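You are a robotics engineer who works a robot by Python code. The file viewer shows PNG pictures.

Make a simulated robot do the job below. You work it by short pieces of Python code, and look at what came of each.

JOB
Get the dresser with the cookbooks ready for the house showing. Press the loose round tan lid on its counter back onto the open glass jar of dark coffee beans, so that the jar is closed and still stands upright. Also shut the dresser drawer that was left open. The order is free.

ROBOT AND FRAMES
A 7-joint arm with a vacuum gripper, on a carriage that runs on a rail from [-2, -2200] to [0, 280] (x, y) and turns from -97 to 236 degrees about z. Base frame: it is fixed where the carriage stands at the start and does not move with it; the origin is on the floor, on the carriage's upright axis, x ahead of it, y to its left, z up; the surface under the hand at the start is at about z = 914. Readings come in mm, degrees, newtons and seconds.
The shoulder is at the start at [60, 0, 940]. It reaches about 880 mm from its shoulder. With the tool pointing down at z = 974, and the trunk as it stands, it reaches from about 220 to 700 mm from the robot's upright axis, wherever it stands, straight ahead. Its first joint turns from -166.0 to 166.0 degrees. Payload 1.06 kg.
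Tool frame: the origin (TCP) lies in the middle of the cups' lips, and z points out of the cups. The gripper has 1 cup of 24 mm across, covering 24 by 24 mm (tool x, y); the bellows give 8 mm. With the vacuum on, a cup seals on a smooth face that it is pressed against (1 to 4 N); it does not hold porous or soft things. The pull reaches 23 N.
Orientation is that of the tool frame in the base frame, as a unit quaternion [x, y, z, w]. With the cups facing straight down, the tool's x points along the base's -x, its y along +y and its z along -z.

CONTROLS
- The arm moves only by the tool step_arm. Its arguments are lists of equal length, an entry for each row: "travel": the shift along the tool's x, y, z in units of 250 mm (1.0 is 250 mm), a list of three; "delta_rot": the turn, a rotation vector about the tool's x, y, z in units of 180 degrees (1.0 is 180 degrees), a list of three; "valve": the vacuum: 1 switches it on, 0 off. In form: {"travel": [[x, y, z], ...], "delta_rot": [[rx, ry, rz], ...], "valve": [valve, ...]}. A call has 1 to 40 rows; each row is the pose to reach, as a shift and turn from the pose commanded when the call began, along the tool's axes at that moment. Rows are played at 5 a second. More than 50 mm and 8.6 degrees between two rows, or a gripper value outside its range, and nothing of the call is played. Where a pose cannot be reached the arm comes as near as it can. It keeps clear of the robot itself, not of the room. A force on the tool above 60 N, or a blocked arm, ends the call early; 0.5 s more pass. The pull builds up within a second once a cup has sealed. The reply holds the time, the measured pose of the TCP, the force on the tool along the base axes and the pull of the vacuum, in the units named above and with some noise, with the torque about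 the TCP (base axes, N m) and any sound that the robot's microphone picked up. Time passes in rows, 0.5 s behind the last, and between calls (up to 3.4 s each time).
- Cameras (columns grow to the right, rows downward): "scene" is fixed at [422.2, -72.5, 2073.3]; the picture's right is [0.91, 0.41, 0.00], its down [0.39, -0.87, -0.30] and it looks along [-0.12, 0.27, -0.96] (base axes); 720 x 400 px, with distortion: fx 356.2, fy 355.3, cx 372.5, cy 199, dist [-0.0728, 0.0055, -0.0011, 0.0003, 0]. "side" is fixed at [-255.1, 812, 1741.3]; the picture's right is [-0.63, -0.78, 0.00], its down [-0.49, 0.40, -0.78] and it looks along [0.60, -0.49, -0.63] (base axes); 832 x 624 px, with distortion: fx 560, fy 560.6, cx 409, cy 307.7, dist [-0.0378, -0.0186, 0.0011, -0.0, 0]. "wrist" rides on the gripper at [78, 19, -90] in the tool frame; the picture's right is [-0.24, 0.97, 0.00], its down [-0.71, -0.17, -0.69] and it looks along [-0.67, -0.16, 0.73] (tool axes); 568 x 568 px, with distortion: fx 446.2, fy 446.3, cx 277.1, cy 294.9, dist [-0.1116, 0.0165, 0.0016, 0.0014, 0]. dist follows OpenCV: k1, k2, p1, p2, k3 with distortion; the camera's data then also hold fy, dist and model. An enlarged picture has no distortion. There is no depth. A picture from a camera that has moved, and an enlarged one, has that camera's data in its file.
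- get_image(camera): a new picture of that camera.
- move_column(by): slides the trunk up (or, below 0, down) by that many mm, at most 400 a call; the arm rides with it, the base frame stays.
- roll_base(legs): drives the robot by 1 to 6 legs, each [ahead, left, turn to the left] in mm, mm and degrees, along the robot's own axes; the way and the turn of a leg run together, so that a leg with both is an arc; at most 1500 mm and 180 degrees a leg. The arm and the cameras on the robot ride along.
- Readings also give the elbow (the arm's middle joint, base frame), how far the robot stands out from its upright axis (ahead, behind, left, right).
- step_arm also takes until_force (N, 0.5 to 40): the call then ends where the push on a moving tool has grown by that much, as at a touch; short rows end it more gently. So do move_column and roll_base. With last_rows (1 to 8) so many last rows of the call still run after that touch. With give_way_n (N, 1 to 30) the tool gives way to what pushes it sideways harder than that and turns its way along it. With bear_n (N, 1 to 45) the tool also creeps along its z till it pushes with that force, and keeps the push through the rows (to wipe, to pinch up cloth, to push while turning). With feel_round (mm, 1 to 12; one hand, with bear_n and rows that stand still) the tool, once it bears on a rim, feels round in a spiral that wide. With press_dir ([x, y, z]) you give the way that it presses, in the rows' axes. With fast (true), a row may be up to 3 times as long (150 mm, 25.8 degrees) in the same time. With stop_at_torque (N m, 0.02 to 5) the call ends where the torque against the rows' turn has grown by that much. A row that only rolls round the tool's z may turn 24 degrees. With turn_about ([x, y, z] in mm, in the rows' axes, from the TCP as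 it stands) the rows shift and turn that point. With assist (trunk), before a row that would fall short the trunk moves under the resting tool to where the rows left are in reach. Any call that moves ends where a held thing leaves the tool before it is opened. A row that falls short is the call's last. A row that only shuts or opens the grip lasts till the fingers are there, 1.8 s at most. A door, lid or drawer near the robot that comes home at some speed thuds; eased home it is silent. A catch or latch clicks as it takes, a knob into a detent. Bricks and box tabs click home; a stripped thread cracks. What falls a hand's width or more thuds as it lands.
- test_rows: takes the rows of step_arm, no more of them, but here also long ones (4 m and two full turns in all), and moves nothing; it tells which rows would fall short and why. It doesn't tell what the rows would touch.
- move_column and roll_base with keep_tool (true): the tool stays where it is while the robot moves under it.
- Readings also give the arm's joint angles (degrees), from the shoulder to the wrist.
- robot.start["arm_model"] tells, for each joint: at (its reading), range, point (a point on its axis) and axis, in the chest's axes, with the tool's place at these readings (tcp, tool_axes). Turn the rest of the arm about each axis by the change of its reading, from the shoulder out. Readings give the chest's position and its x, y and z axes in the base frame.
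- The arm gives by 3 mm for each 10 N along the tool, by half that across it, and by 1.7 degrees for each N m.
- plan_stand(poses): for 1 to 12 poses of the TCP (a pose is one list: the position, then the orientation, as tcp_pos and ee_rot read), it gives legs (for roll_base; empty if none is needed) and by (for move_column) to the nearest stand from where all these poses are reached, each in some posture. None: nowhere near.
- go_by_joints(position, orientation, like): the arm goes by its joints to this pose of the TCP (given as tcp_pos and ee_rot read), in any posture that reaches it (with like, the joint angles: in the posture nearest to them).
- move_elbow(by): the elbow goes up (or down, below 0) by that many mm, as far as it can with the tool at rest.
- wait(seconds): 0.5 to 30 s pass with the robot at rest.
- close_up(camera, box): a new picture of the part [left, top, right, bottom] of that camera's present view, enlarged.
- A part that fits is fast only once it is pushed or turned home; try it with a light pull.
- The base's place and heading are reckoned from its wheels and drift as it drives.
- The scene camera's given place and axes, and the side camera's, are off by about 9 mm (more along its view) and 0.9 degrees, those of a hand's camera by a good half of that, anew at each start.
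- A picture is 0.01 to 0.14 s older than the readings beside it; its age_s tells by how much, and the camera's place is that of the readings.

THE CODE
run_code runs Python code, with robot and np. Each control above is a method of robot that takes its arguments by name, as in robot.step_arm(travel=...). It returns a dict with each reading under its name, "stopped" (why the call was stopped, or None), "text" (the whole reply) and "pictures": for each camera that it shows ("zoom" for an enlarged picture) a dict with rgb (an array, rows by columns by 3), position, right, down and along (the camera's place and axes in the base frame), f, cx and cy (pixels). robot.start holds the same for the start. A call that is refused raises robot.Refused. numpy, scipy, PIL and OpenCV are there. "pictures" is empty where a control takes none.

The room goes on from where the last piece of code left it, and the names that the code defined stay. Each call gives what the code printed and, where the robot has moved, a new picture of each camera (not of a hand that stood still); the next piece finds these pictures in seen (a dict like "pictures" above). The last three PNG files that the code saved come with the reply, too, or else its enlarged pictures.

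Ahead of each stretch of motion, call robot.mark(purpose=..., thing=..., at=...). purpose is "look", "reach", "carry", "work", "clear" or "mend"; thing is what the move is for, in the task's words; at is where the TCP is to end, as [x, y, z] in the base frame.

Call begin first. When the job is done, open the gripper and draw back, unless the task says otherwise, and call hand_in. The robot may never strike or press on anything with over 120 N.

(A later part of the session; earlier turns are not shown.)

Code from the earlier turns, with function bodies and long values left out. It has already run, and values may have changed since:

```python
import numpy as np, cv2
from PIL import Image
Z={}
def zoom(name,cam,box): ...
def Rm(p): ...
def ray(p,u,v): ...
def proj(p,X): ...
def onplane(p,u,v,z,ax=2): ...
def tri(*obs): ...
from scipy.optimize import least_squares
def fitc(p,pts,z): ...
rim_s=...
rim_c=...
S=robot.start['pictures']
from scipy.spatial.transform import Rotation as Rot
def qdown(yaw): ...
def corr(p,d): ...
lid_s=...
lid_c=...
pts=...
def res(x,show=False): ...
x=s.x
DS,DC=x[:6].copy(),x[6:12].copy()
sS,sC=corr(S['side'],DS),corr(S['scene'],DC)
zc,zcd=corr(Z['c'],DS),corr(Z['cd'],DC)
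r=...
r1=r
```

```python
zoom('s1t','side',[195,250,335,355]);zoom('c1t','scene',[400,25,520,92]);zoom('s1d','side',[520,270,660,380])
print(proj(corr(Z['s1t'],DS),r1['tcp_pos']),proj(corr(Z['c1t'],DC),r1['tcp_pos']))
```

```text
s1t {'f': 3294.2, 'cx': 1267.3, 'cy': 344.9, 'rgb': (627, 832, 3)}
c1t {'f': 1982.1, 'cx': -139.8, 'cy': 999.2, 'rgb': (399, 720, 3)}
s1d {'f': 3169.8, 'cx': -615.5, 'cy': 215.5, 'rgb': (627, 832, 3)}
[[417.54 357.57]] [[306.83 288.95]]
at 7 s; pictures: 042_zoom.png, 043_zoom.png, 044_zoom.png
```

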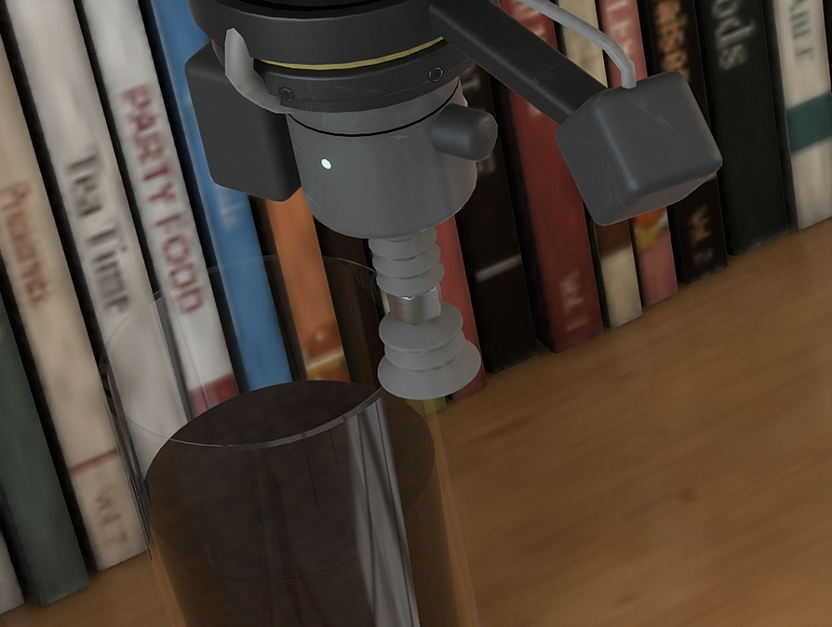

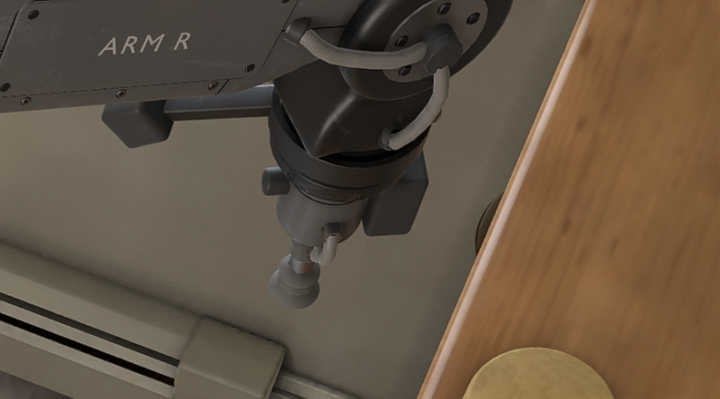

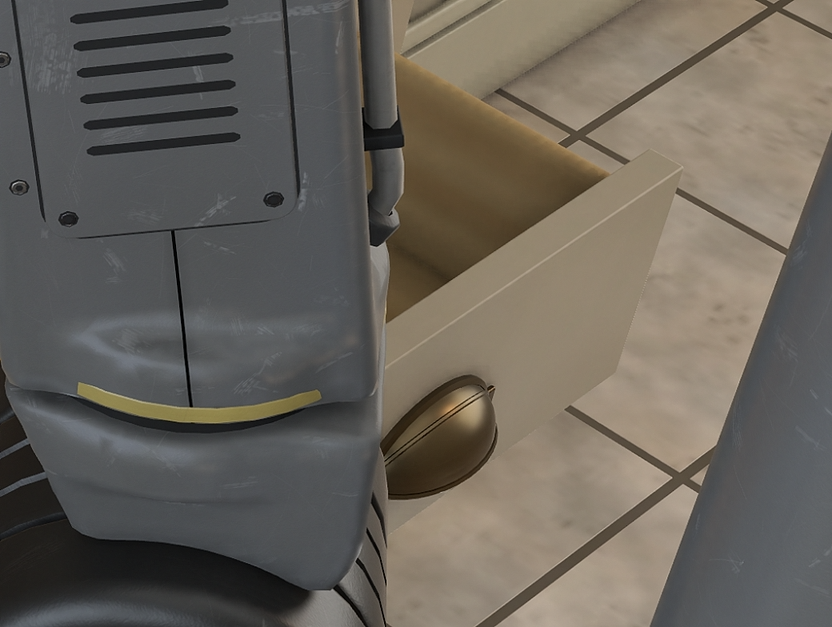

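```python
def corrw(p,d):
    R=Rm(p); return corr(p,np.r_[R.T@d[:3],R.T@d[3:]])
def circ_res(q,pp,c,rad):
    # pixel-scale residual of points to a horizontal circle
    W=np.array([onplane(q,u,v,c[2]) for u,v in pp]); return np.linalg.norm(W[:,:2]-np.array(c[:2]),axis=1)-rad
cup_w=[(64,270),(72,220),(100,173),(150,134),(210,110),(280,101),(350,106),(410,128),(465,165),(497,210),(510,265),(503,315),(480,355),(75,325),(100,365)]
ring_w=[(95,440),(105,385),(140,348),(200,315),(280,302),(350,310),(410,333),(460,378),(483,435),(475,485),(445,523),(110,500),(140,532)]
rim_w1=[(110,405),(122,378),(150,350),(190,331),(250,322),(310,328),(360,350),(400,383),(421,420),(420,460),(400,490),(360,513),(300,520),(230,514),(170,492),(130,460)]
lid_w1=[(72,330),(90,270),(135,212),(200,170),(270,146),(340,137),(410,150),(465,182),(497,230),(503,280),(485,340),(440,398),(380,442),(310,468),(240,477),(170,466),(115,434),(82,385)]
JOBS=[('sj','s',rim_s),('cj','c',rim_c),('w1j','w',rim_w1)]
LOBS=[('sl','s',lid_s),('cl','c',lid_c),('w1l','w',lid_w1)]
TOBS=[('s1t','s',r1['tcp_pos'],(429,366)),('c1t','c',r1['tcp_pos'],(295,287))]
pts2=pts+[((Z['s1d'],683,168),(Z['cd'],205,322),None)]
def res2(x):
    D={'s':x[:6],'c':x[6:12],'w':x[12:18]}; jar=x[18:22]; lid=x[22:26]; b=x[26:29]; cu=x[29:32];P=x[32:].reshape(-1,3)
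    C=lambda p,k: corrw(p,D[k]) if k=='w' else corr(p,D[k])
    r=[D['s'][:3]/7,D['s'][3:]/.6,D['c'][:3]/7,D['c'][3:]/.6,D['w'][:3]/3.5,D['w'][3:]/.35,b/[2,3,.3]]
    for obs,c in((JOBS,jar),(LOBS,lid)):
        for n,k,pp in obs: r.append(circ_res(C(Z[n],k),pp,c,c[3])/1.8)
    Rb=Rot.from_euler('z',b[2],degrees=True); B=lambda X: Rb.apply(X)+[b[0],b[1],0]; Bi=lambda X: Rb.inv().apply(X-np.array([b[0],b[1],0]))
    for X,ob in zip(P,pts2):
        for o,k in zip(ob,'scw'):
            if o: r.append((proj(C(o[0],k),Bi(X) if k=='w' else X)[0]-o[1:])/o[0]['f']/(0.003 if k=='w' else 0.0012))
    r.append([(P[3,2]-914)/3])
    r.append((proj(C(Z['st'],'s'),B([454.7,102.6,1230.7]))[0]-[397,545])/2.5)
    r.append((proj(C(Z['ct'],'c'),B([454.8,102.8,1428.5]))[0]-[350,142])/6)
    for n,k,X,uv in TOBS: r.append((proj(C(Z[n],k),X)[0]-uv)/Z[n]['f']/0.0009)
    q=C(Z['w1cup'],'w'); t=np.array(Z['w1cup']['position'])-Rot.from_quat(r1['ee_rot']).apply([78,19,-90])
    r.append(circ_res(q,cup_w,t+[0,0,.5],cu[0])/0.8); r.append([(cu[0]-12.3)/.4])
    r.append(circ_res(q,ring_w,t+[0,0,cu[2]],cu[1])/0.8)
    return np.concatenate([np.ravel(i) for i in r])
x0=np.r_[x[:26],0,0,0,12,10,12,x[26:],254,-381,839]
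def solve(x0):
    s=least_squares(res2,x0);x=s.x
    print(x[:6],x[6:12],x[12:18],'\njar',x[18:22],'lid',x[22:26],'base',x[26:29],'cup',x[29:32],'\n',x[32:].reshape(-1,3),s.cost)
    print(np.sqrt(np.diag(np.linalg.inv(s.jac.T@s.jac)))[18:26]); return x
x2=solve(x0)
print(np.array(Z['w1cup']['position'])-Rot.from_quat(r1['ee_rot']).apply([78,19,-90]))
```

```text
[-3.71  7.02  7.54 -0.09  0.36 -0.04] [ -4.9    0.84 -11.66  -0.14   0.27  -0.1 ] [-0.77 -1.    1.18  0.1  -0.09  0.09] 
jar [ 575.69  552.15 1078.45   48.93] lid [510.51 788.18 939.12  49.4 ] base [ 1.69  0.54 -0.13] cup [12.61 10.29 13.64] 
 [[ 544.31  122.08 1027.36]
 [ 253.28  -30.64  837.09]
 [ 271.22  -30.15  836.36]
 [ 717.25 -166.87  913.66]
 [ 252.33 -379.85  836.55]] 12.16248464139111
[1.58 1.1  1.6  0.36 1.92 1.87 2.88 0.38]
[ 352.59  583.24 1229.4 ]
at 7 s; pictures: none, as the robot has not moved
```

```python
from scipy.spatial.transform import Slerp
from scipy.interpolate import CubicSpline
CMD={'p':np.array([353.1,583.1,1230.5]),'R':Rot.from_quat(r1['ee_rot'])}
def rows(P,Rs,valve):
    Ri=CMD['R'].inv()
    return dict(travel=[[float(a) for a in Ri.apply(np.array(p)-CMD['p'])/250] for p in P],
        delta_rot=[[float(a) for a in (Ri*R).as_rotvec()/np.pi] for R in Rs],valve=[valve]*len(P) if np.isscalar(valve) else list(valve))
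def ease(n):
    t=np.arange(1,n+1)/n; return 0.5-0.5*np.cos(np.pi*t)
def bez(ctrl,n,R1=None):
    from math import comb
    C=np.array([CMD['p']]+[np.array(c,float) for c in ctrl]);m=len(C)-1
    t=np.linspace(0,1,400);B=sum(comb(m,i)*np.outer(t**i*(1-t)**(m-i),C[i]) for i in range(m+1))
    L=np.r_[0,np.cumsum(np.linalg.norm(np.diff(B,axis=0),axis=1))];s=ease(n)
    P=np.array([np.interp(s*L[-1],L,B[:,k]) for k in range(3)]).T
    R1=CMD['R'] if R1 is None else R1
    sl=Slerp([0,1],Rot.concatenate([CMD['R'],R1])); return P,[sl(min(a,1)) for a in s]
def play(P,Rs,valve,check=True,**kw):
    rw=rows(P,Rs,valve)
    if check:
        t=robot.test_rows(**rw)['text']
        if 'every row is in reach' not in t: print('NOT PLAYED',t); return None
    r=robot.step_arm(**rw,**kw);print(r['text'])
    if r['stopped'] or 'bear_n' in kw or 'give_way_n' in kw: CMD['p']=np.array(r['tcp_pos'],float);print('STOPPED',r['stopped'])
    else: CMD['p']=np.array(P[-1],float)
    CMD['R']=Rs[-1]
    return r
RD=Rot.from_quat(qdown(28.1))
robot.mark(purpose='reach',thing='round tan lid',at=[510.5,788.2,939])
r2=play(*bez([[500,775,1080],[510.5,788.2,975]],14,RD),0)
```

```text
t: 10.4
tcp_pos: [508.5, 788.1, 974.5]
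ee_rot: [-0.243, 0.97, -0.001, 0.0]
force: [-1.0, -1.0, 0.3]
ft_torque: [0.0, 0.03, 0.01]
pull: 0.1
joint angles: [-16.6, 68.4, 5.4, 39.2, -5.2, 72.6, 20.2]
elbow: [277.4, 534.6, 1242.1]
joints allow a turn about the tool's z of: [160.0, -200.0]
trunk travel left (down, up): [-562.0, 28.0]
robot x, y, heading: [2.1, 276.4, 28.1]
stands out: [739.0, 1378.0, 259.0, 2425.0]
chest position: [-1.0, 276.9, 1155.2]
chest axes: [[0.8816, 0.4721, 0.0001], [-0.4721, 0.8816, 0.0], [-0.0001, -0.0001, 1.0]]
at 10 s; pictures: scene, wrist, side
```

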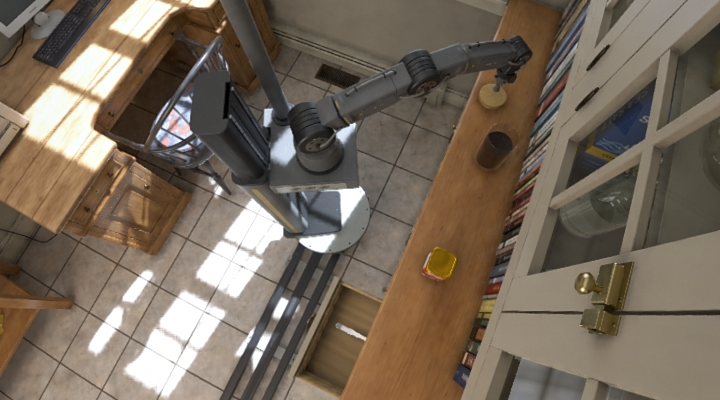

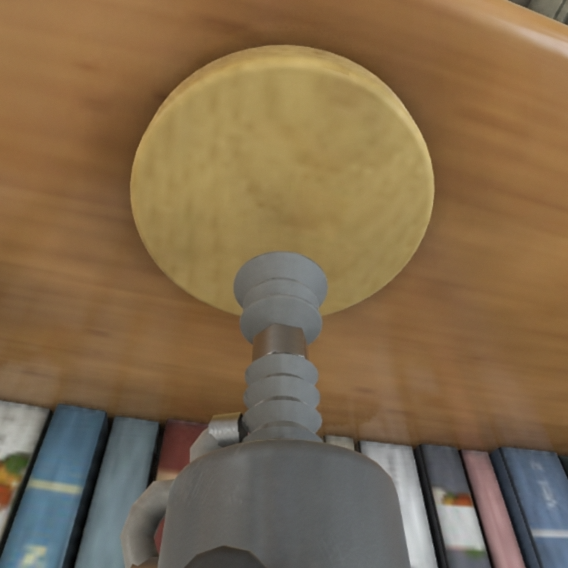

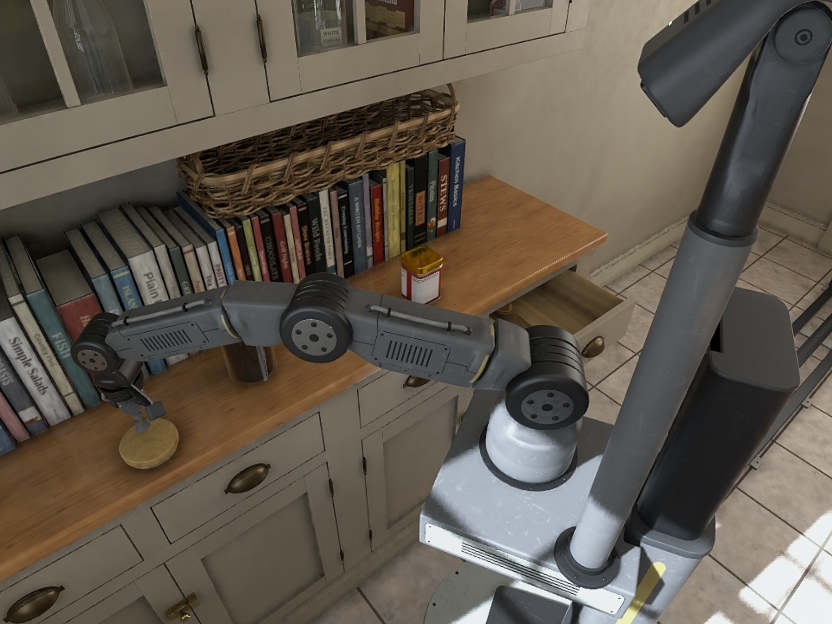

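```python
Z['w2']=seen['wrist']
zoom('w2l','wrist',[115,20,450,355]);zoom('s2t','side',[80,385,220,490]);zoom('c2t','scene',[440,55,560,122])
print(Z['w2']['position'],Z['w2l']['position'])
print(proj(corr(Z['s2t'],x2[:6]),r2['tcp_pos']),proj(corr(Z['c2t'],x2[6:12]),r2['tcp_pos']))
```

```text
w2l {'f': 709.3, 'cx': 275.5, 'cy': 468.8, 'rgb': (568, 568, 3)}
s2t {'f': 3186.7, 'cx': 1912.8, 'cy': -435.8, 'rgb': (627, 832, 3)}
c2t {'f': 1990.0, 'cx': -370.5, 'cy': 831.8, 'rgb': (399, 720, 3)}
[ 431.6  769.3 1065.4] [ 431.6  769.3 1065.4]
[[379.53 251.05]] [[327.65 208.81]]
at 10 s; pictures: 048_zoom.png, 049_zoom.png, 050_zoom.png
```

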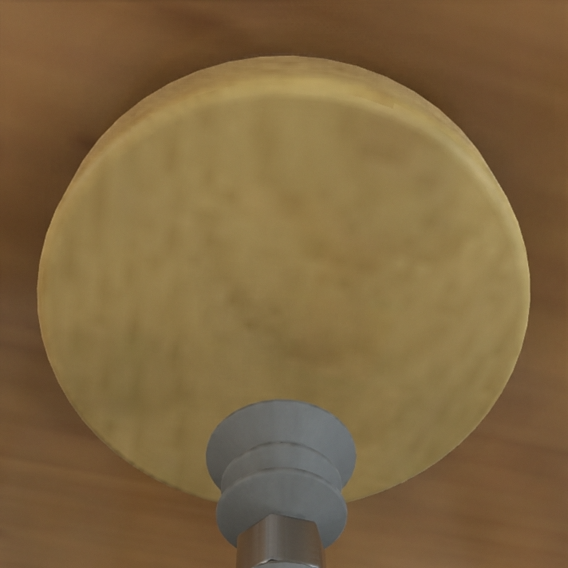

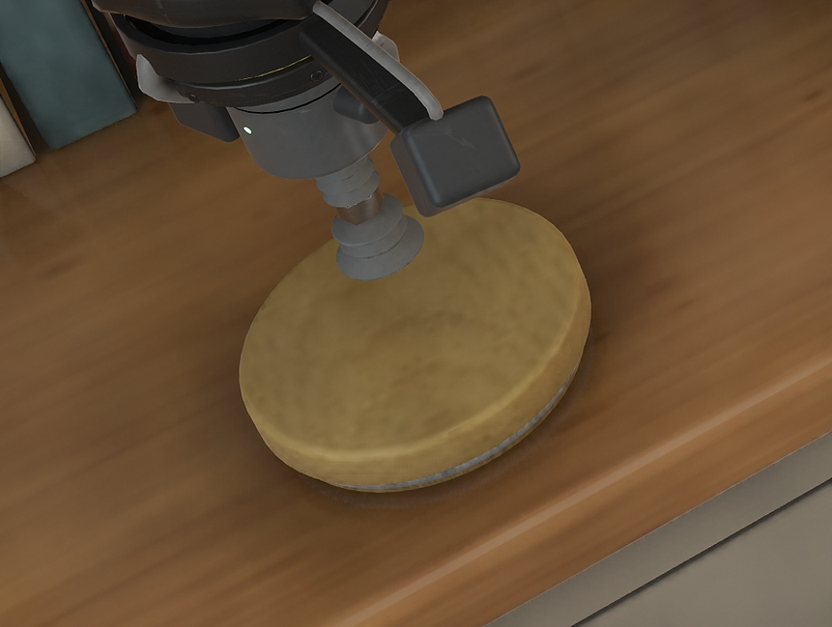

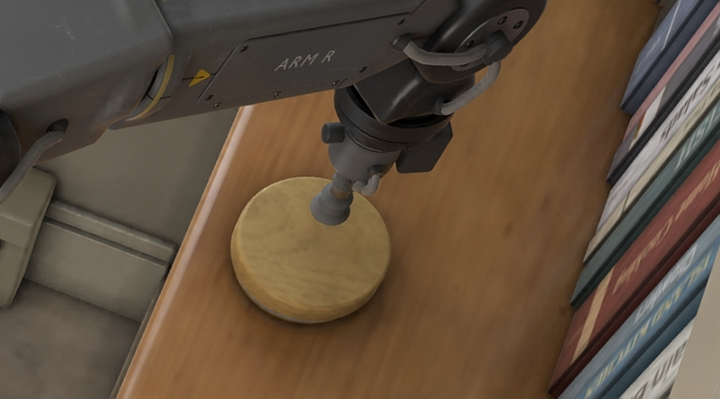

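```python
lid_w2=[(41,290),(55,230),(95,160),(160,110),(230,88),(290,84),(350,92),(420,121),(480,172),(516,232),(529,295),(521,350),(490,412),(440,460),(380,492),(180,490),(120,456),(72,405),(45,345)]
LOBS.append(('w2l','w',lid_w2))
T2=[509.3,788.6,975]
TOBS+=[('s2t','s',T2,(380,246)),('c2t','c',T2,(330,207))]
x2=solve(x2)
for n,k,pp in LOBS:
    D={'s':x2[:6],'c':x2[6:12],'w':x2[12:18]}
    q=corrw(Z[n],D[k]) if k=='w' else corr(Z[n],D[k]); print(n,fitc(q,pp,x2[24]))
for n,k,pp in JOBS:
    q=corrw(Z[n],D[k]) if k=='w' else corr(Z[n],D[k]); print(n,fitc(q,pp,x2[20]))
```

```text
[-6.45  5.88  9.52  0.01  0.35  0.07] [ -5.47  -0.07 -11.06  -0.11   0.21  -0.08] [-1.1  -1.18  1.11  0.05  0.05  0.08] 
jar [ 576.28  552.77 1078.01   49.04] lid [511.29 790.09 937.83  49.65] base [ 1.75  0.35 -0.15] cup [12.65 10.31 13.51] 
 [[ 544.97  122.1  1026.66]
 [ 253.67  -31.06  835.78]
 [ 271.65  -30.55  835.04]
 [ 717.99 -166.26  913.41]
 [ 253.   -380.67  835.07]] 14.912374092184297
[1.12 0.74 1.   0.32 1.   0.57 1.27 0.3 ]
sl (array([511.1, 789.7,  49.6]), np.float64(0.58))
cl (array([510.9, 789.7,  49.7]), np.float64(0.33))
w1l (array([511.5, 789.9,  49.5]), np.float64(0.45))
w2l (array([511.6, 790.8,  49.9]), np.float64(0.25))
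sj (array([576.4, 552.6,  49.1]), np.float64(0.47))
cj (array([576.3, 552.6,  48.9]), np.float64(0.49))
w1j (array([576.2, 553. ,  49.2]), np.float64(0.77))
at 10 s; pictures: none, as the robot has not moved
```

```python
robot.mark(purpose='reach',thing='round tan lid',at=[511.5,790.4,936])
zs=[970,965,960,955,950,946,943,940.5,938.5,937,935.5,934,932.5,931]
P=[[510.5+1.9*min(1,(i+1)/4),788.2+1.8*min(1,(i+1)/4),z] for i,z in enumerate(zs)]
r3=play(P,[RD]*len(P),[0]*4+[1]*(len(P)-4),until_force=4)
```

```text
t: 13.2
tcp_pos: [512.5, 790.4, 939.6]
ee_rot: [-0.243, 0.97, -0.001, 0.0]
force: [-0.9, -0.7, -0.7]
ft_torque: [0.05, -0.02, 0.03]
pull: 23.1
joint angles: [-16.7, 72.7, 5.2, 36.8, -5.3, 70.6, 20.0]
elbow: [280.8, 539.4, 1217.9]
joints allow a turn about the tool's z of: [160.0, -200.0]
trunk travel left (down, up): [-562.0, 28.0]
robot x, y, heading: [2.1, 276.4, 28.1]
stands out: [742.0, 1378.0, 260.0, 2425.0]
chest position: [-0.9, 276.9, 1155.2]
chest axes: [[0.8816, 0.4721, 0.0], [-0.4721, 0.8816, 0.0], [0.0, 0.0, 1.0]]
stopped in row 12: the force on the tool changed by as much as was asked; the commanded pose now lies on the row's line, as far along as the tool got
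STOPPED stopped in row 12: the force on the tool changed by as much as was asked; the commanded pose now lies on the row's line, as far along as the tool got
at 13 s; pictures: scene, wrist, side
```

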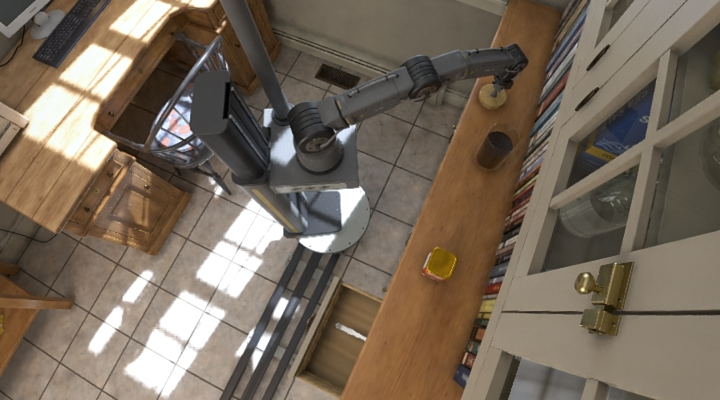

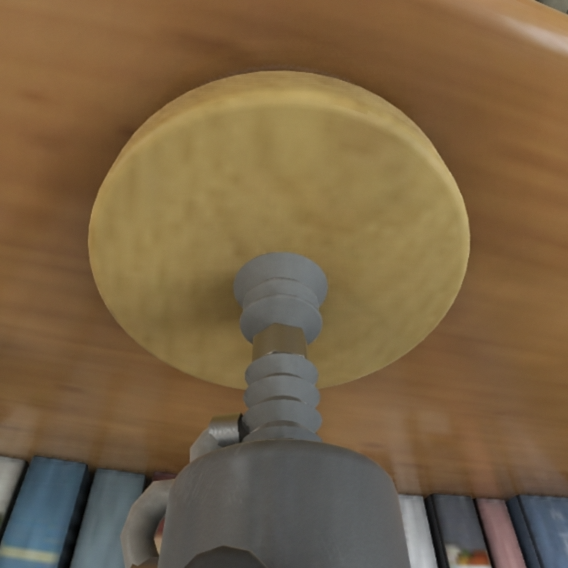

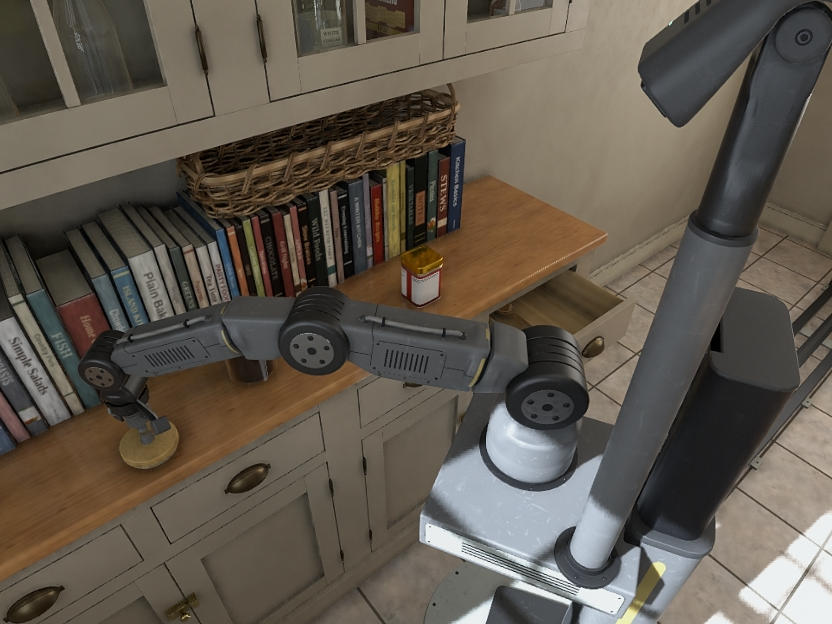

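```python
zoom('w3l','wrist',[70,30,490,430])
sS,sC=corr(S['side'],x2[:6]),corr(S['scene'],x2[6:12])
for X in(630,640,650): print('cab lower edge',onplane(sS,180,157,X,0),onplane(sC,466,399,X,0),onplane(sC,590,0,X,0))
CMD['p']=np.array([512.4,790.0,939.6])
P,Rs=bez([[512.4,790,1030],[505,770,1150],[525,700,1128],[576.8,552.6,1119]],17,RD)
for p in P: print(p, 'dist jar',np.hypot(p[0]-576.3,p[1]-552.8).round(),'reach',np.linalg.norm(p+[0,0,198]-[52,305.2,1155]).round())
print(robot.test_rows(**rows(P,Rs,1))['text'])
```

```text
w3l {'f': 561.9, 'cx': 280.9, 'cy': 375.5, 'rgb': (568, 568, 3)}
cab lower edge [ 630.    570.96 1369.47] [ 630.   -150.82 1372.75] [ 630.    888.16 1341.03]
cab lower edge [ 640.    568.19 1365.19] [ 640.   -154.49 1340.43] [ 640.    933.2  1307.21]
cab lower edge [ 650.    565.42 1360.91] [ 650.   -158.16 1308.1 ] [ 650.    978.25 1273.39]
[512.4  789.99 942.82] dist jar 246.0 reach 669.0
[512.35 789.85 952.37] dist jar 246.0 reach 668.0
[512.2  789.25 967.91] dist jar 245.0 reach 668.0
[511.94 787.64 988.88] dist jar 244.0 reach 667.0
[ 511.69  784.18 1014.43] dist jar 240.0 reach 666.0
[ 511.82  777.5  1043.32] dist jar 234.0 reach 665.0
[ 513.11  765.29 1073.4 ] dist jar 222.0 reach 662.0
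[ 516.97  744.4  1100.09] dist jar 201.0 reach 655.0
[ 524.2   714.98 1116.97] dist jar 170.0 reach 645.0
[ 533.47  682.72 1123.69] dist jar 137.0 reach 634.0
[ 543.17  651.69 1124.87] dist jar 104.0 reach 624.0
[ 552.41  623.52 1123.84] dist jar 75.0 reach 616.0
[ 560.66  599.13 1122.24] dist jar 49.0 reach 610.0
[ 567.48  579.29 1120.8 ] dist jar 28.0 reach 606.0
[ 572.58  564.63 1119.77] dist jar 12.0 reach 604.0
[ 575.73  555.63 1119.19] dist jar 3.0 reach 603.0
[ 576.8  552.6 1119. ] dist jar 1.0 reach 602.0
every row is in reach
at 13 s; pictures: scene, wrist, side, 054_zoom.png
```

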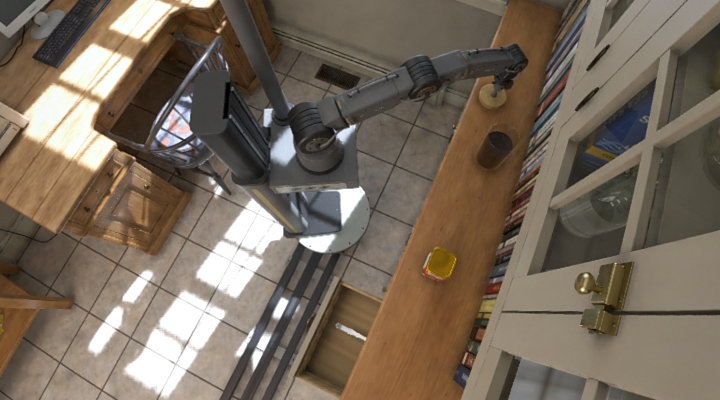

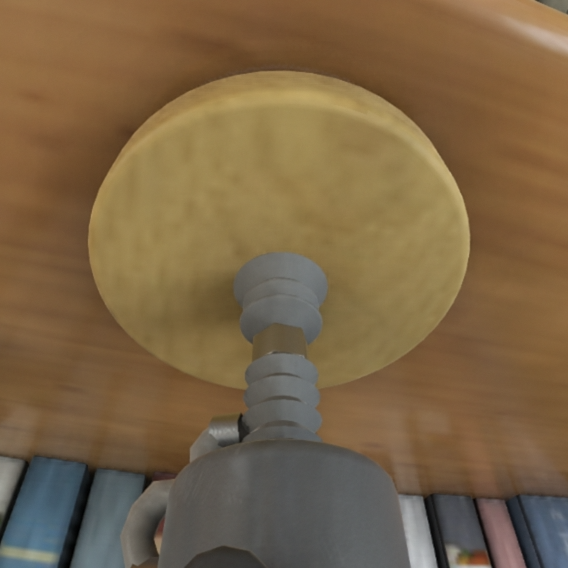

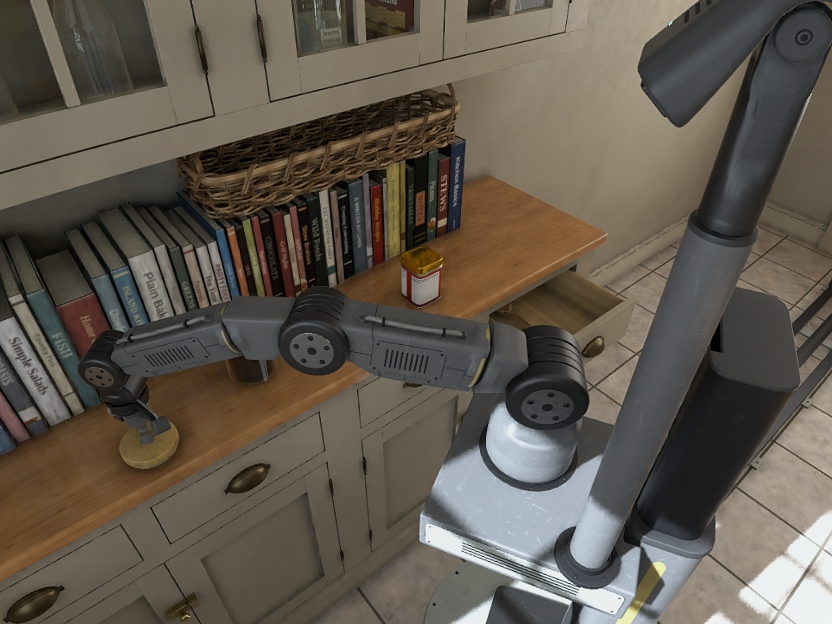

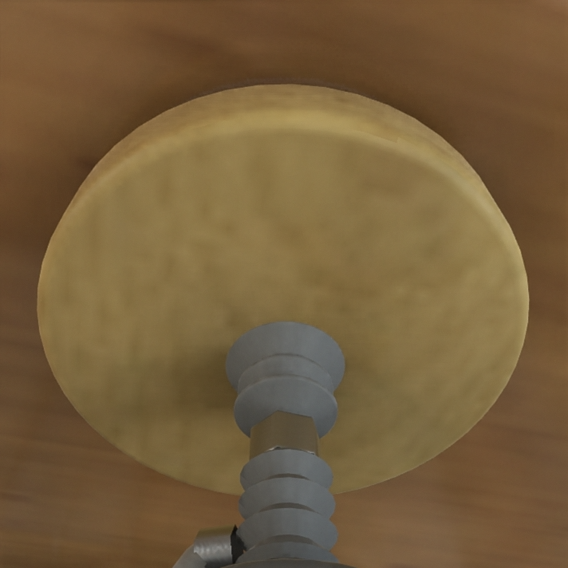

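```python
robot.mark(purpose='carry',thing='round tan lid',at=[576.8,552.6,1104])
r4=play(P,Rs,1,check=False)
zoom('s4','side',[170,255,310,360]);zoom('c4','scene',[450,100,570,167]);zoom('w4l','wrist',[70,0,490,420])
```

```text
t: 17.0
tcp_pos: [575.4, 552.5, 1117.9]
ee_rot: [-0.243, 0.97, -0.001, 0.0]
force: [0.5, -0.1, -0.7]
ft_torque: [0.02, 0.02, -0.03]
pull: 22.9
joint angles: [5.2, 38.9, 3.8, 69.5, -2.5, 71.8, -1.4]
elbow: [272.6, 398.6, 1389.7]
joints allow a turn about the tool's z of: [190.0, -190.0]
trunk travel left (down, up): [-562.0, 28.0]
robot x, y, heading: [2.1, 276.4, 28.1]
stands out: [679.0, 1378.0, 245.0, 2425.0]
chest position: [-0.8, 277.0, 1155.2]
chest axes: [[0.8816, 0.4721, -0.0001], [-0.4721, 0.8816, 0.0], [0.0001, 0.0, 1.0]]
s4 {'f': 3284.2, 'cx': 1413.0, 'cy': 315.5, 'rgb': (627, 832, 3)}
c4 {'f': 2035.8, 'cx': -442.6, 'cy': 582.4, 'rgb': (399, 720, 3)}
w4l {'f': 555.6, 'cx': 280.9, 'cy': 403.4, 'rgb': (568, 568, 3)}
at 17 s; pictures: scene, wrist, side, 058_zoom.png, 059_zoom.png, 060_zoom.png
```

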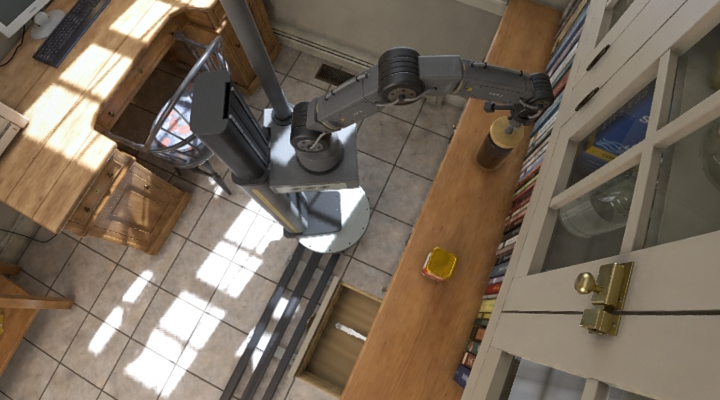

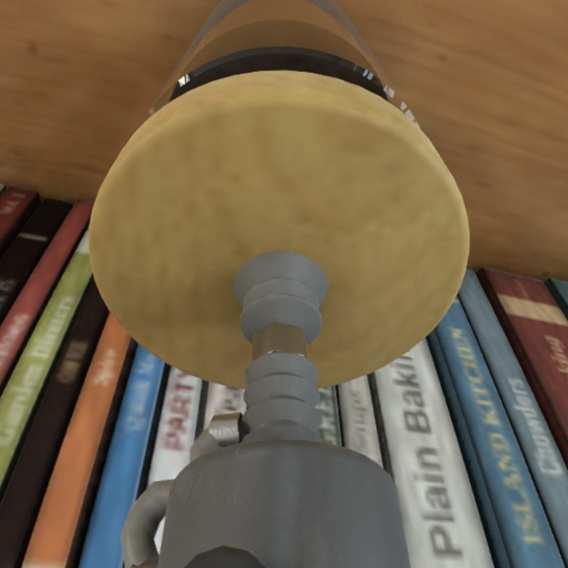

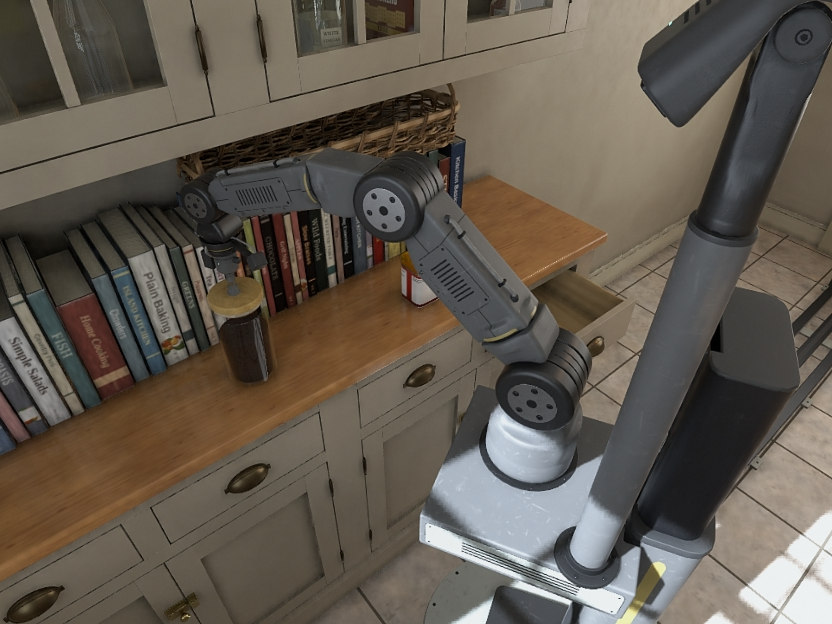

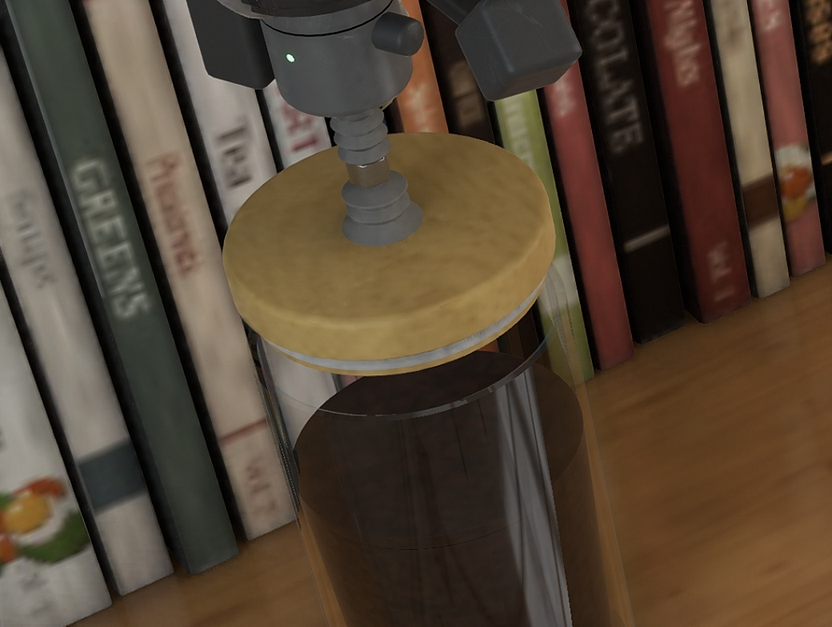

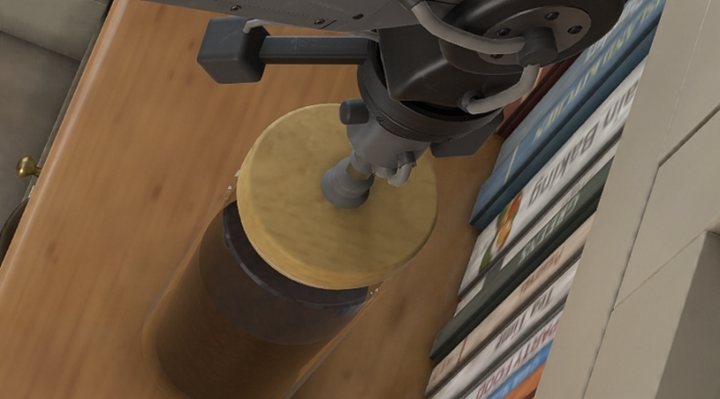

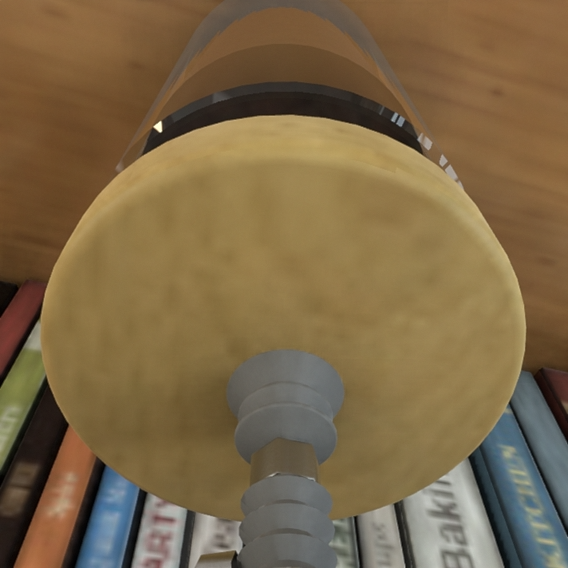

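```python
D={'s':x2[:6],'c':x2[6:12],'w':x2[12:18]}
qs,qc,qw=corr(Z['s4'],D['s']),corr(Z['c4'],D['c']),corrw(Z['w4l'],D['w'])
ls=[(223,250),(236,212),(275,175),(325,150),(400,133),(450,134),(500,146),(535,171),(548,205),(530,250),(480,292),(420,315),(350,325),(285,318),(240,290)]
lc=[(249,180),(258,142),(285,114),(325,103),(431,158),(438,195),(428,235),(400,263),(355,276),(305,265),(265,229)]
lw=[(43,330),(58,270),(105,212),(180,172),(285,157),(380,172),(460,215),(510,275),(526,335),(515,390),(480,446),(420,492),(350,516),(220,517),(150,494),(90,450),(53,395)]
rw=[(130,152),(165,119),(215,94),(280,82),(340,89),(390,110),(430,138),(455,170)]
print('cup',tri((qs,382,222),(qc,345,187)))
for z in (1116,1118,1120): print(z,fitc(qs,ls,z),fitc(qc,lc,z),fitc(qw,lw,z))
W=np.array([onplane(qw,u,v,1078) for u,v in rw])[:,:2]
print('rim wrist',fitc(qw,rw,1078),least_squares(lambda c:np.linalg.norm(W-c,axis=1)-49.3,[576,552]).x)
print('tcp by cam',np.array(Z['w4l']['position'])-RD.apply([78,19,-90]))
def circ(c,rad,n=90):
    a=np.linspace(0,2*np.pi,n);return np.c_[c[0]+rad*np.cos(a),c[1]+rad*np.sin(a),np.full(n,c[2])]
for n,q in(('s4',qs),('c4',qc),('w4l',qw)):
    im=cv2.resize(Z[n]['rgb'].copy(),None,fx=1.5,fy=1.5,interpolation=cv2.INTER_CUBIC)
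    for c,rad,col in(([576.3,552.8,1078],49.1,(0,255,0)),([576.3,552.8,1117.5],49.7,(255,0,0))):
        for u,v in proj(q,circ(c,rad)): cv2.circle(im,(int(round((u+.5)*1.5-.5)),int(round((v+.5)*1.5-.5))),1,col,-1)
    Image.fromarray(im).save('ov_'+n+'.png')
```

```text
cup (array([ 577. ,  553.2, 1116.8]), [0.0, 0.0])
1116 (array([575.6, 552.5,  49.6]), np.float64(0.24)) (array([576.5, 553.1,  49.3]), np.float64(0.7)) (array([577.4, 553.4,  49.9]), np.float64(0.4))
1118 (array([573. , 553.3,  49.4]), np.float64(0.24)) (array([576.1, 551.8,  49.2]), np.float64(0.7)) (array([575.7, 552.9,  48.8]), np.float64(0.39))
1120 (array([570.4, 554.1,  49.3]), np.float64(0.24)) (array([575.8, 550.5,  49.1]), np.float64(0.7)) (array([573.9, 552.5,  47.7]), np.float64(0.38))
rim wrist (array([576.8, 553.9,  50.4]), np.float64(0.09)) [575.57 553.62]
tcp by cam [ 577.16  553.68 1117.5 ]
at 17 s; pictures: ov_s4.png, ov_c4.png, ov_w4l.png
```

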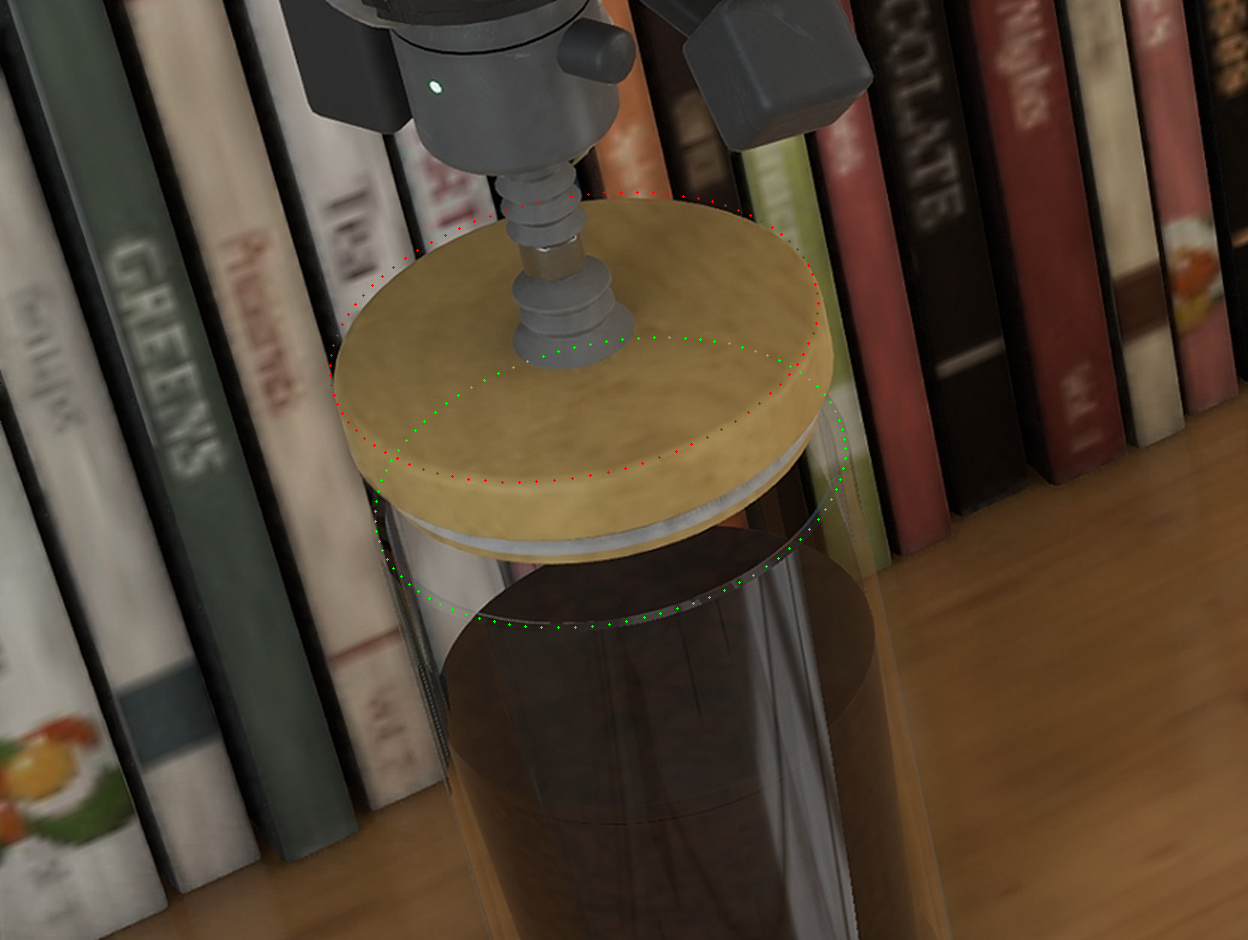

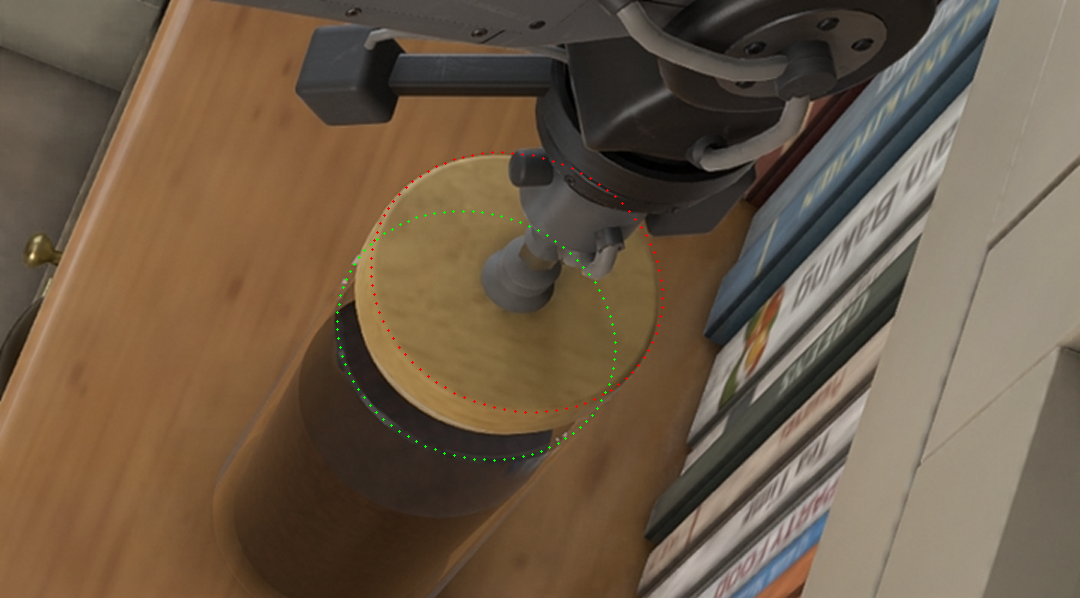

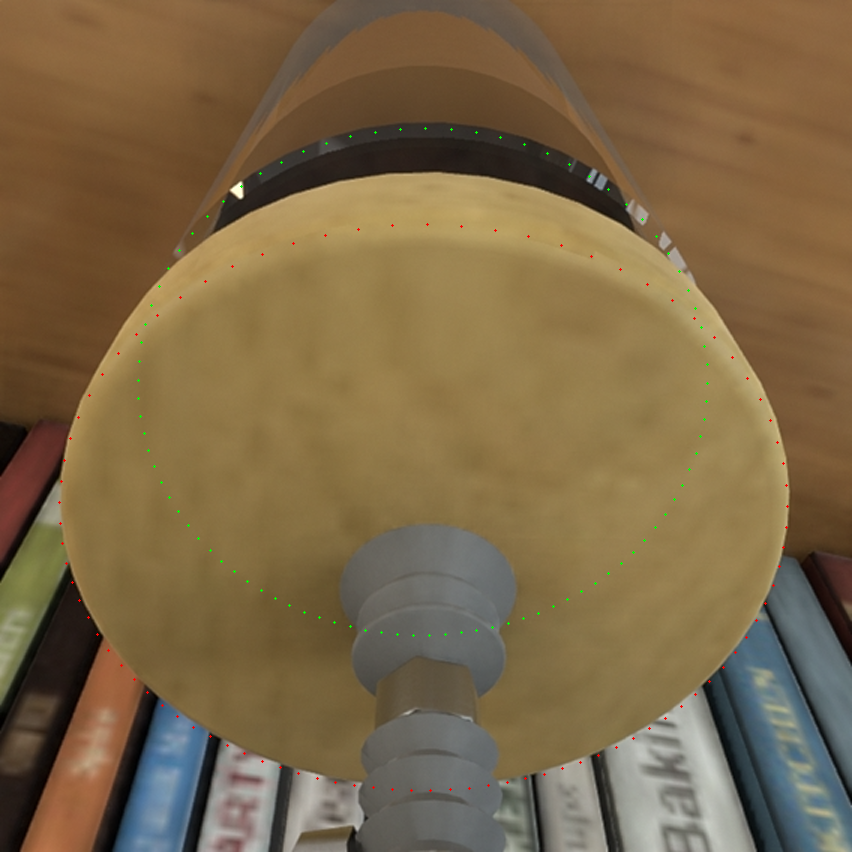

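```python
robot.mark(purpose='carry',thing='round tan lid',at=[576.8,552.8,1097])
zs=[1115,1111,1107.5,1105,1103,1101,1099,1097,1095,1093,1091,1089]
r5=play([[576.8,552.7,z] for z in zs],[RD]*len(zs),1,until_force=6)
zoom('s5','side',[170,255,310,360]);zoom('c5','scene',[450,100,570,167])
```

```text
t: 19.8
tcp_pos: [576.6, 552.7, 1092.9]
ee_rot: [-0.243, 0.97, -0.001, 0.0]
force: [1.0, 1.3, -0.3]
ft_torque: [-0.02, 0.03, 0.02]
pull: 23.3
joint angles: [5.2, 40.1, 3.7, 71.3, -2.6, 68.7, -1.4]
elbow: [275.5, 401.6, 1382.5]
joints allow a turn about the tool's z of: [190.0, -190.0]
trunk travel left (down, up): [-562.0, 28.0]
robot x, y, heading: [2.1, 276.4, 28.1]
stands out: [679.0, 1378.0, 245.0, 2425.0]
chest position: [-0.9, 277.0, 1155.2]
chest axes: [[0.8816, 0.4721, 0.0], [-0.4721, 0.8816, -0.0001], [0.0, 0.0001, 1.0]]
stopped in row 12: the force on the tool changed by as much as was asked; the commanded pose now lies on the row's line, as far along as the tool got
STOPPED stopped in row 12: the force on the tool changed by as much as was asked; the commanded pose now lies on the row's line, as far along as the tool got
s5 {'f': 3284.2, 'cx': 1413.0, 'cy': 315.5, 'rgb': (627, 832, 3)}
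c5 {'f': 2035.8, 'cx': -442.6, 'cy': 582.4, 'rgb': (399, 720, 3)}
at 20 s; pictures: scene, wrist, side, 064_zoom.png, 065_zoom.png
```

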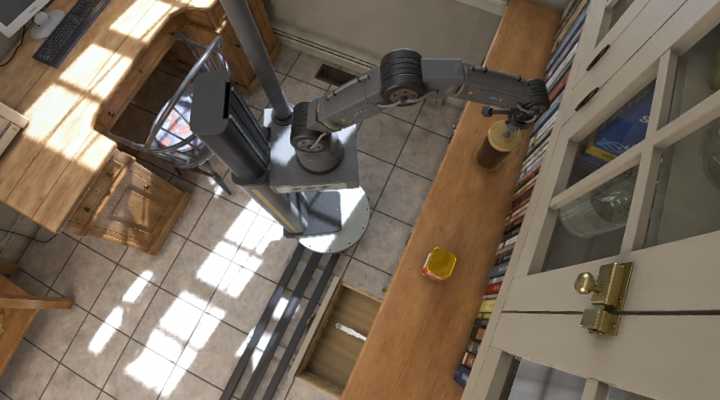

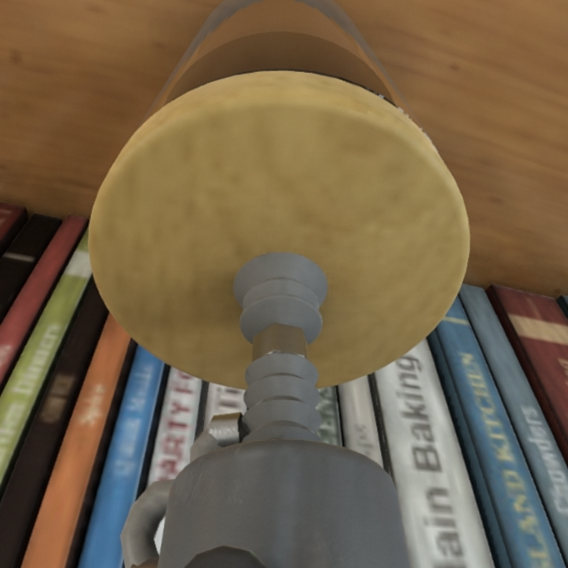

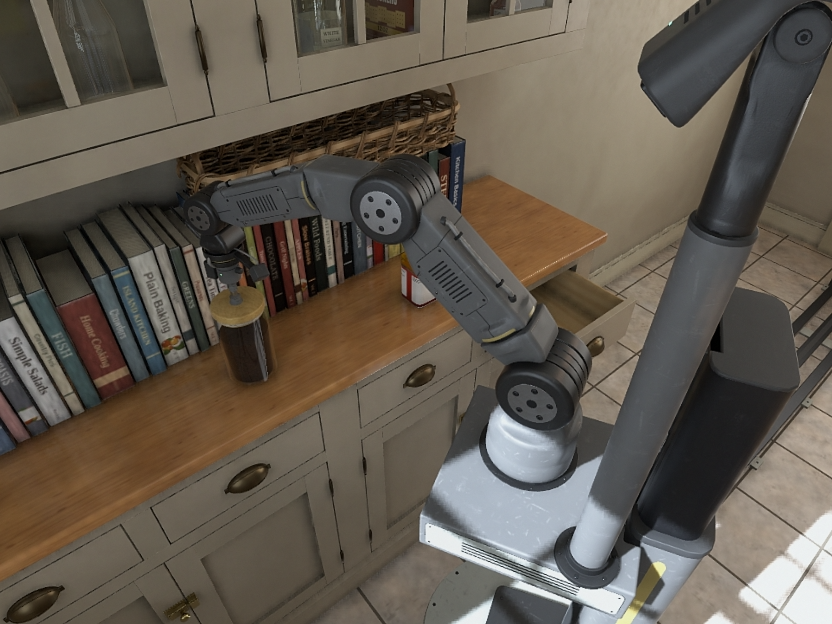

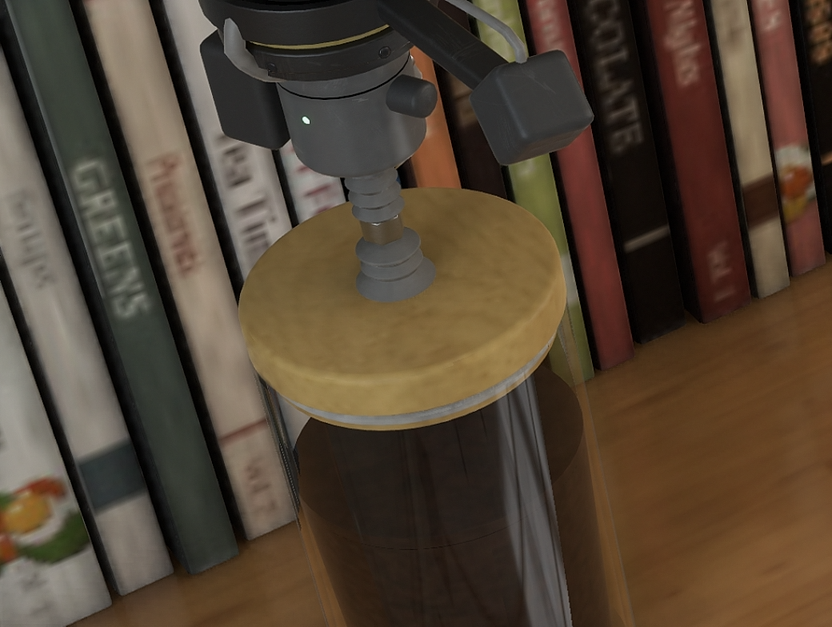

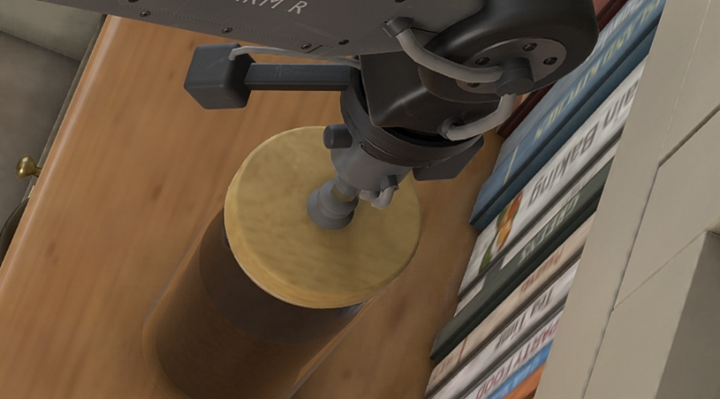

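```python
robot.mark(purpose='work',thing='round tan lid',at=[576.8,552.7,1090])
r6=robot.step_arm(travel=[[0,0,0]]*7,delta_rot=[[0,0,0]]*7,valve=[1]*7,bear_n=30);print(r6['text'])
zoom('s6','side',[170,255,310,360]);zoom('c6','scene',[450,100,570,167])
```

```text
t: 21.4
tcp_pos: [576.3, 552.9, 1085.3]
ee_rot: [-0.243, 0.97, 0.001, 0.004]
force: [3.1, 3.1, 25.4]
mean force: [1.77, 2.43, 17.45]
ft_torque: [-0.08, 0.14, 0.04]
pull: 23.0
joint angles: [5.1, 40.7, 3.7, 72.1, -2.6, 66.9, -1.3]
elbow: [276.6, 401.8, 1379.5]
joints allow a turn about the tool's z of: [200.0, -190.0]
trunk travel left (down, up): [-562.0, 28.0]
robot x, y, heading: [2.1, 276.4, 28.1]
stands out: [679.0, 1378.0, 245.0, 2425.0]
chest position: [-0.9, 276.8, 1154.6]
chest axes: [[0.8816, 0.4721, 0.0013], [-0.4721, 0.8816, -0.0003], [-0.0013, -0.0004, 1.0]]
heard: snap
s6 {'f': 3284.2, 'cx': 1413.0, 'cy': 315.5, 'rgb': (627, 832, 3)}
c6 {'f': 2035.8, 'cx': -442.6, 'cy': 582.4, 'rgb': (399, 720, 3)}
at 21 s; pictures: scene, wrist, side, 068_zoom.png, 069_zoom.png
```

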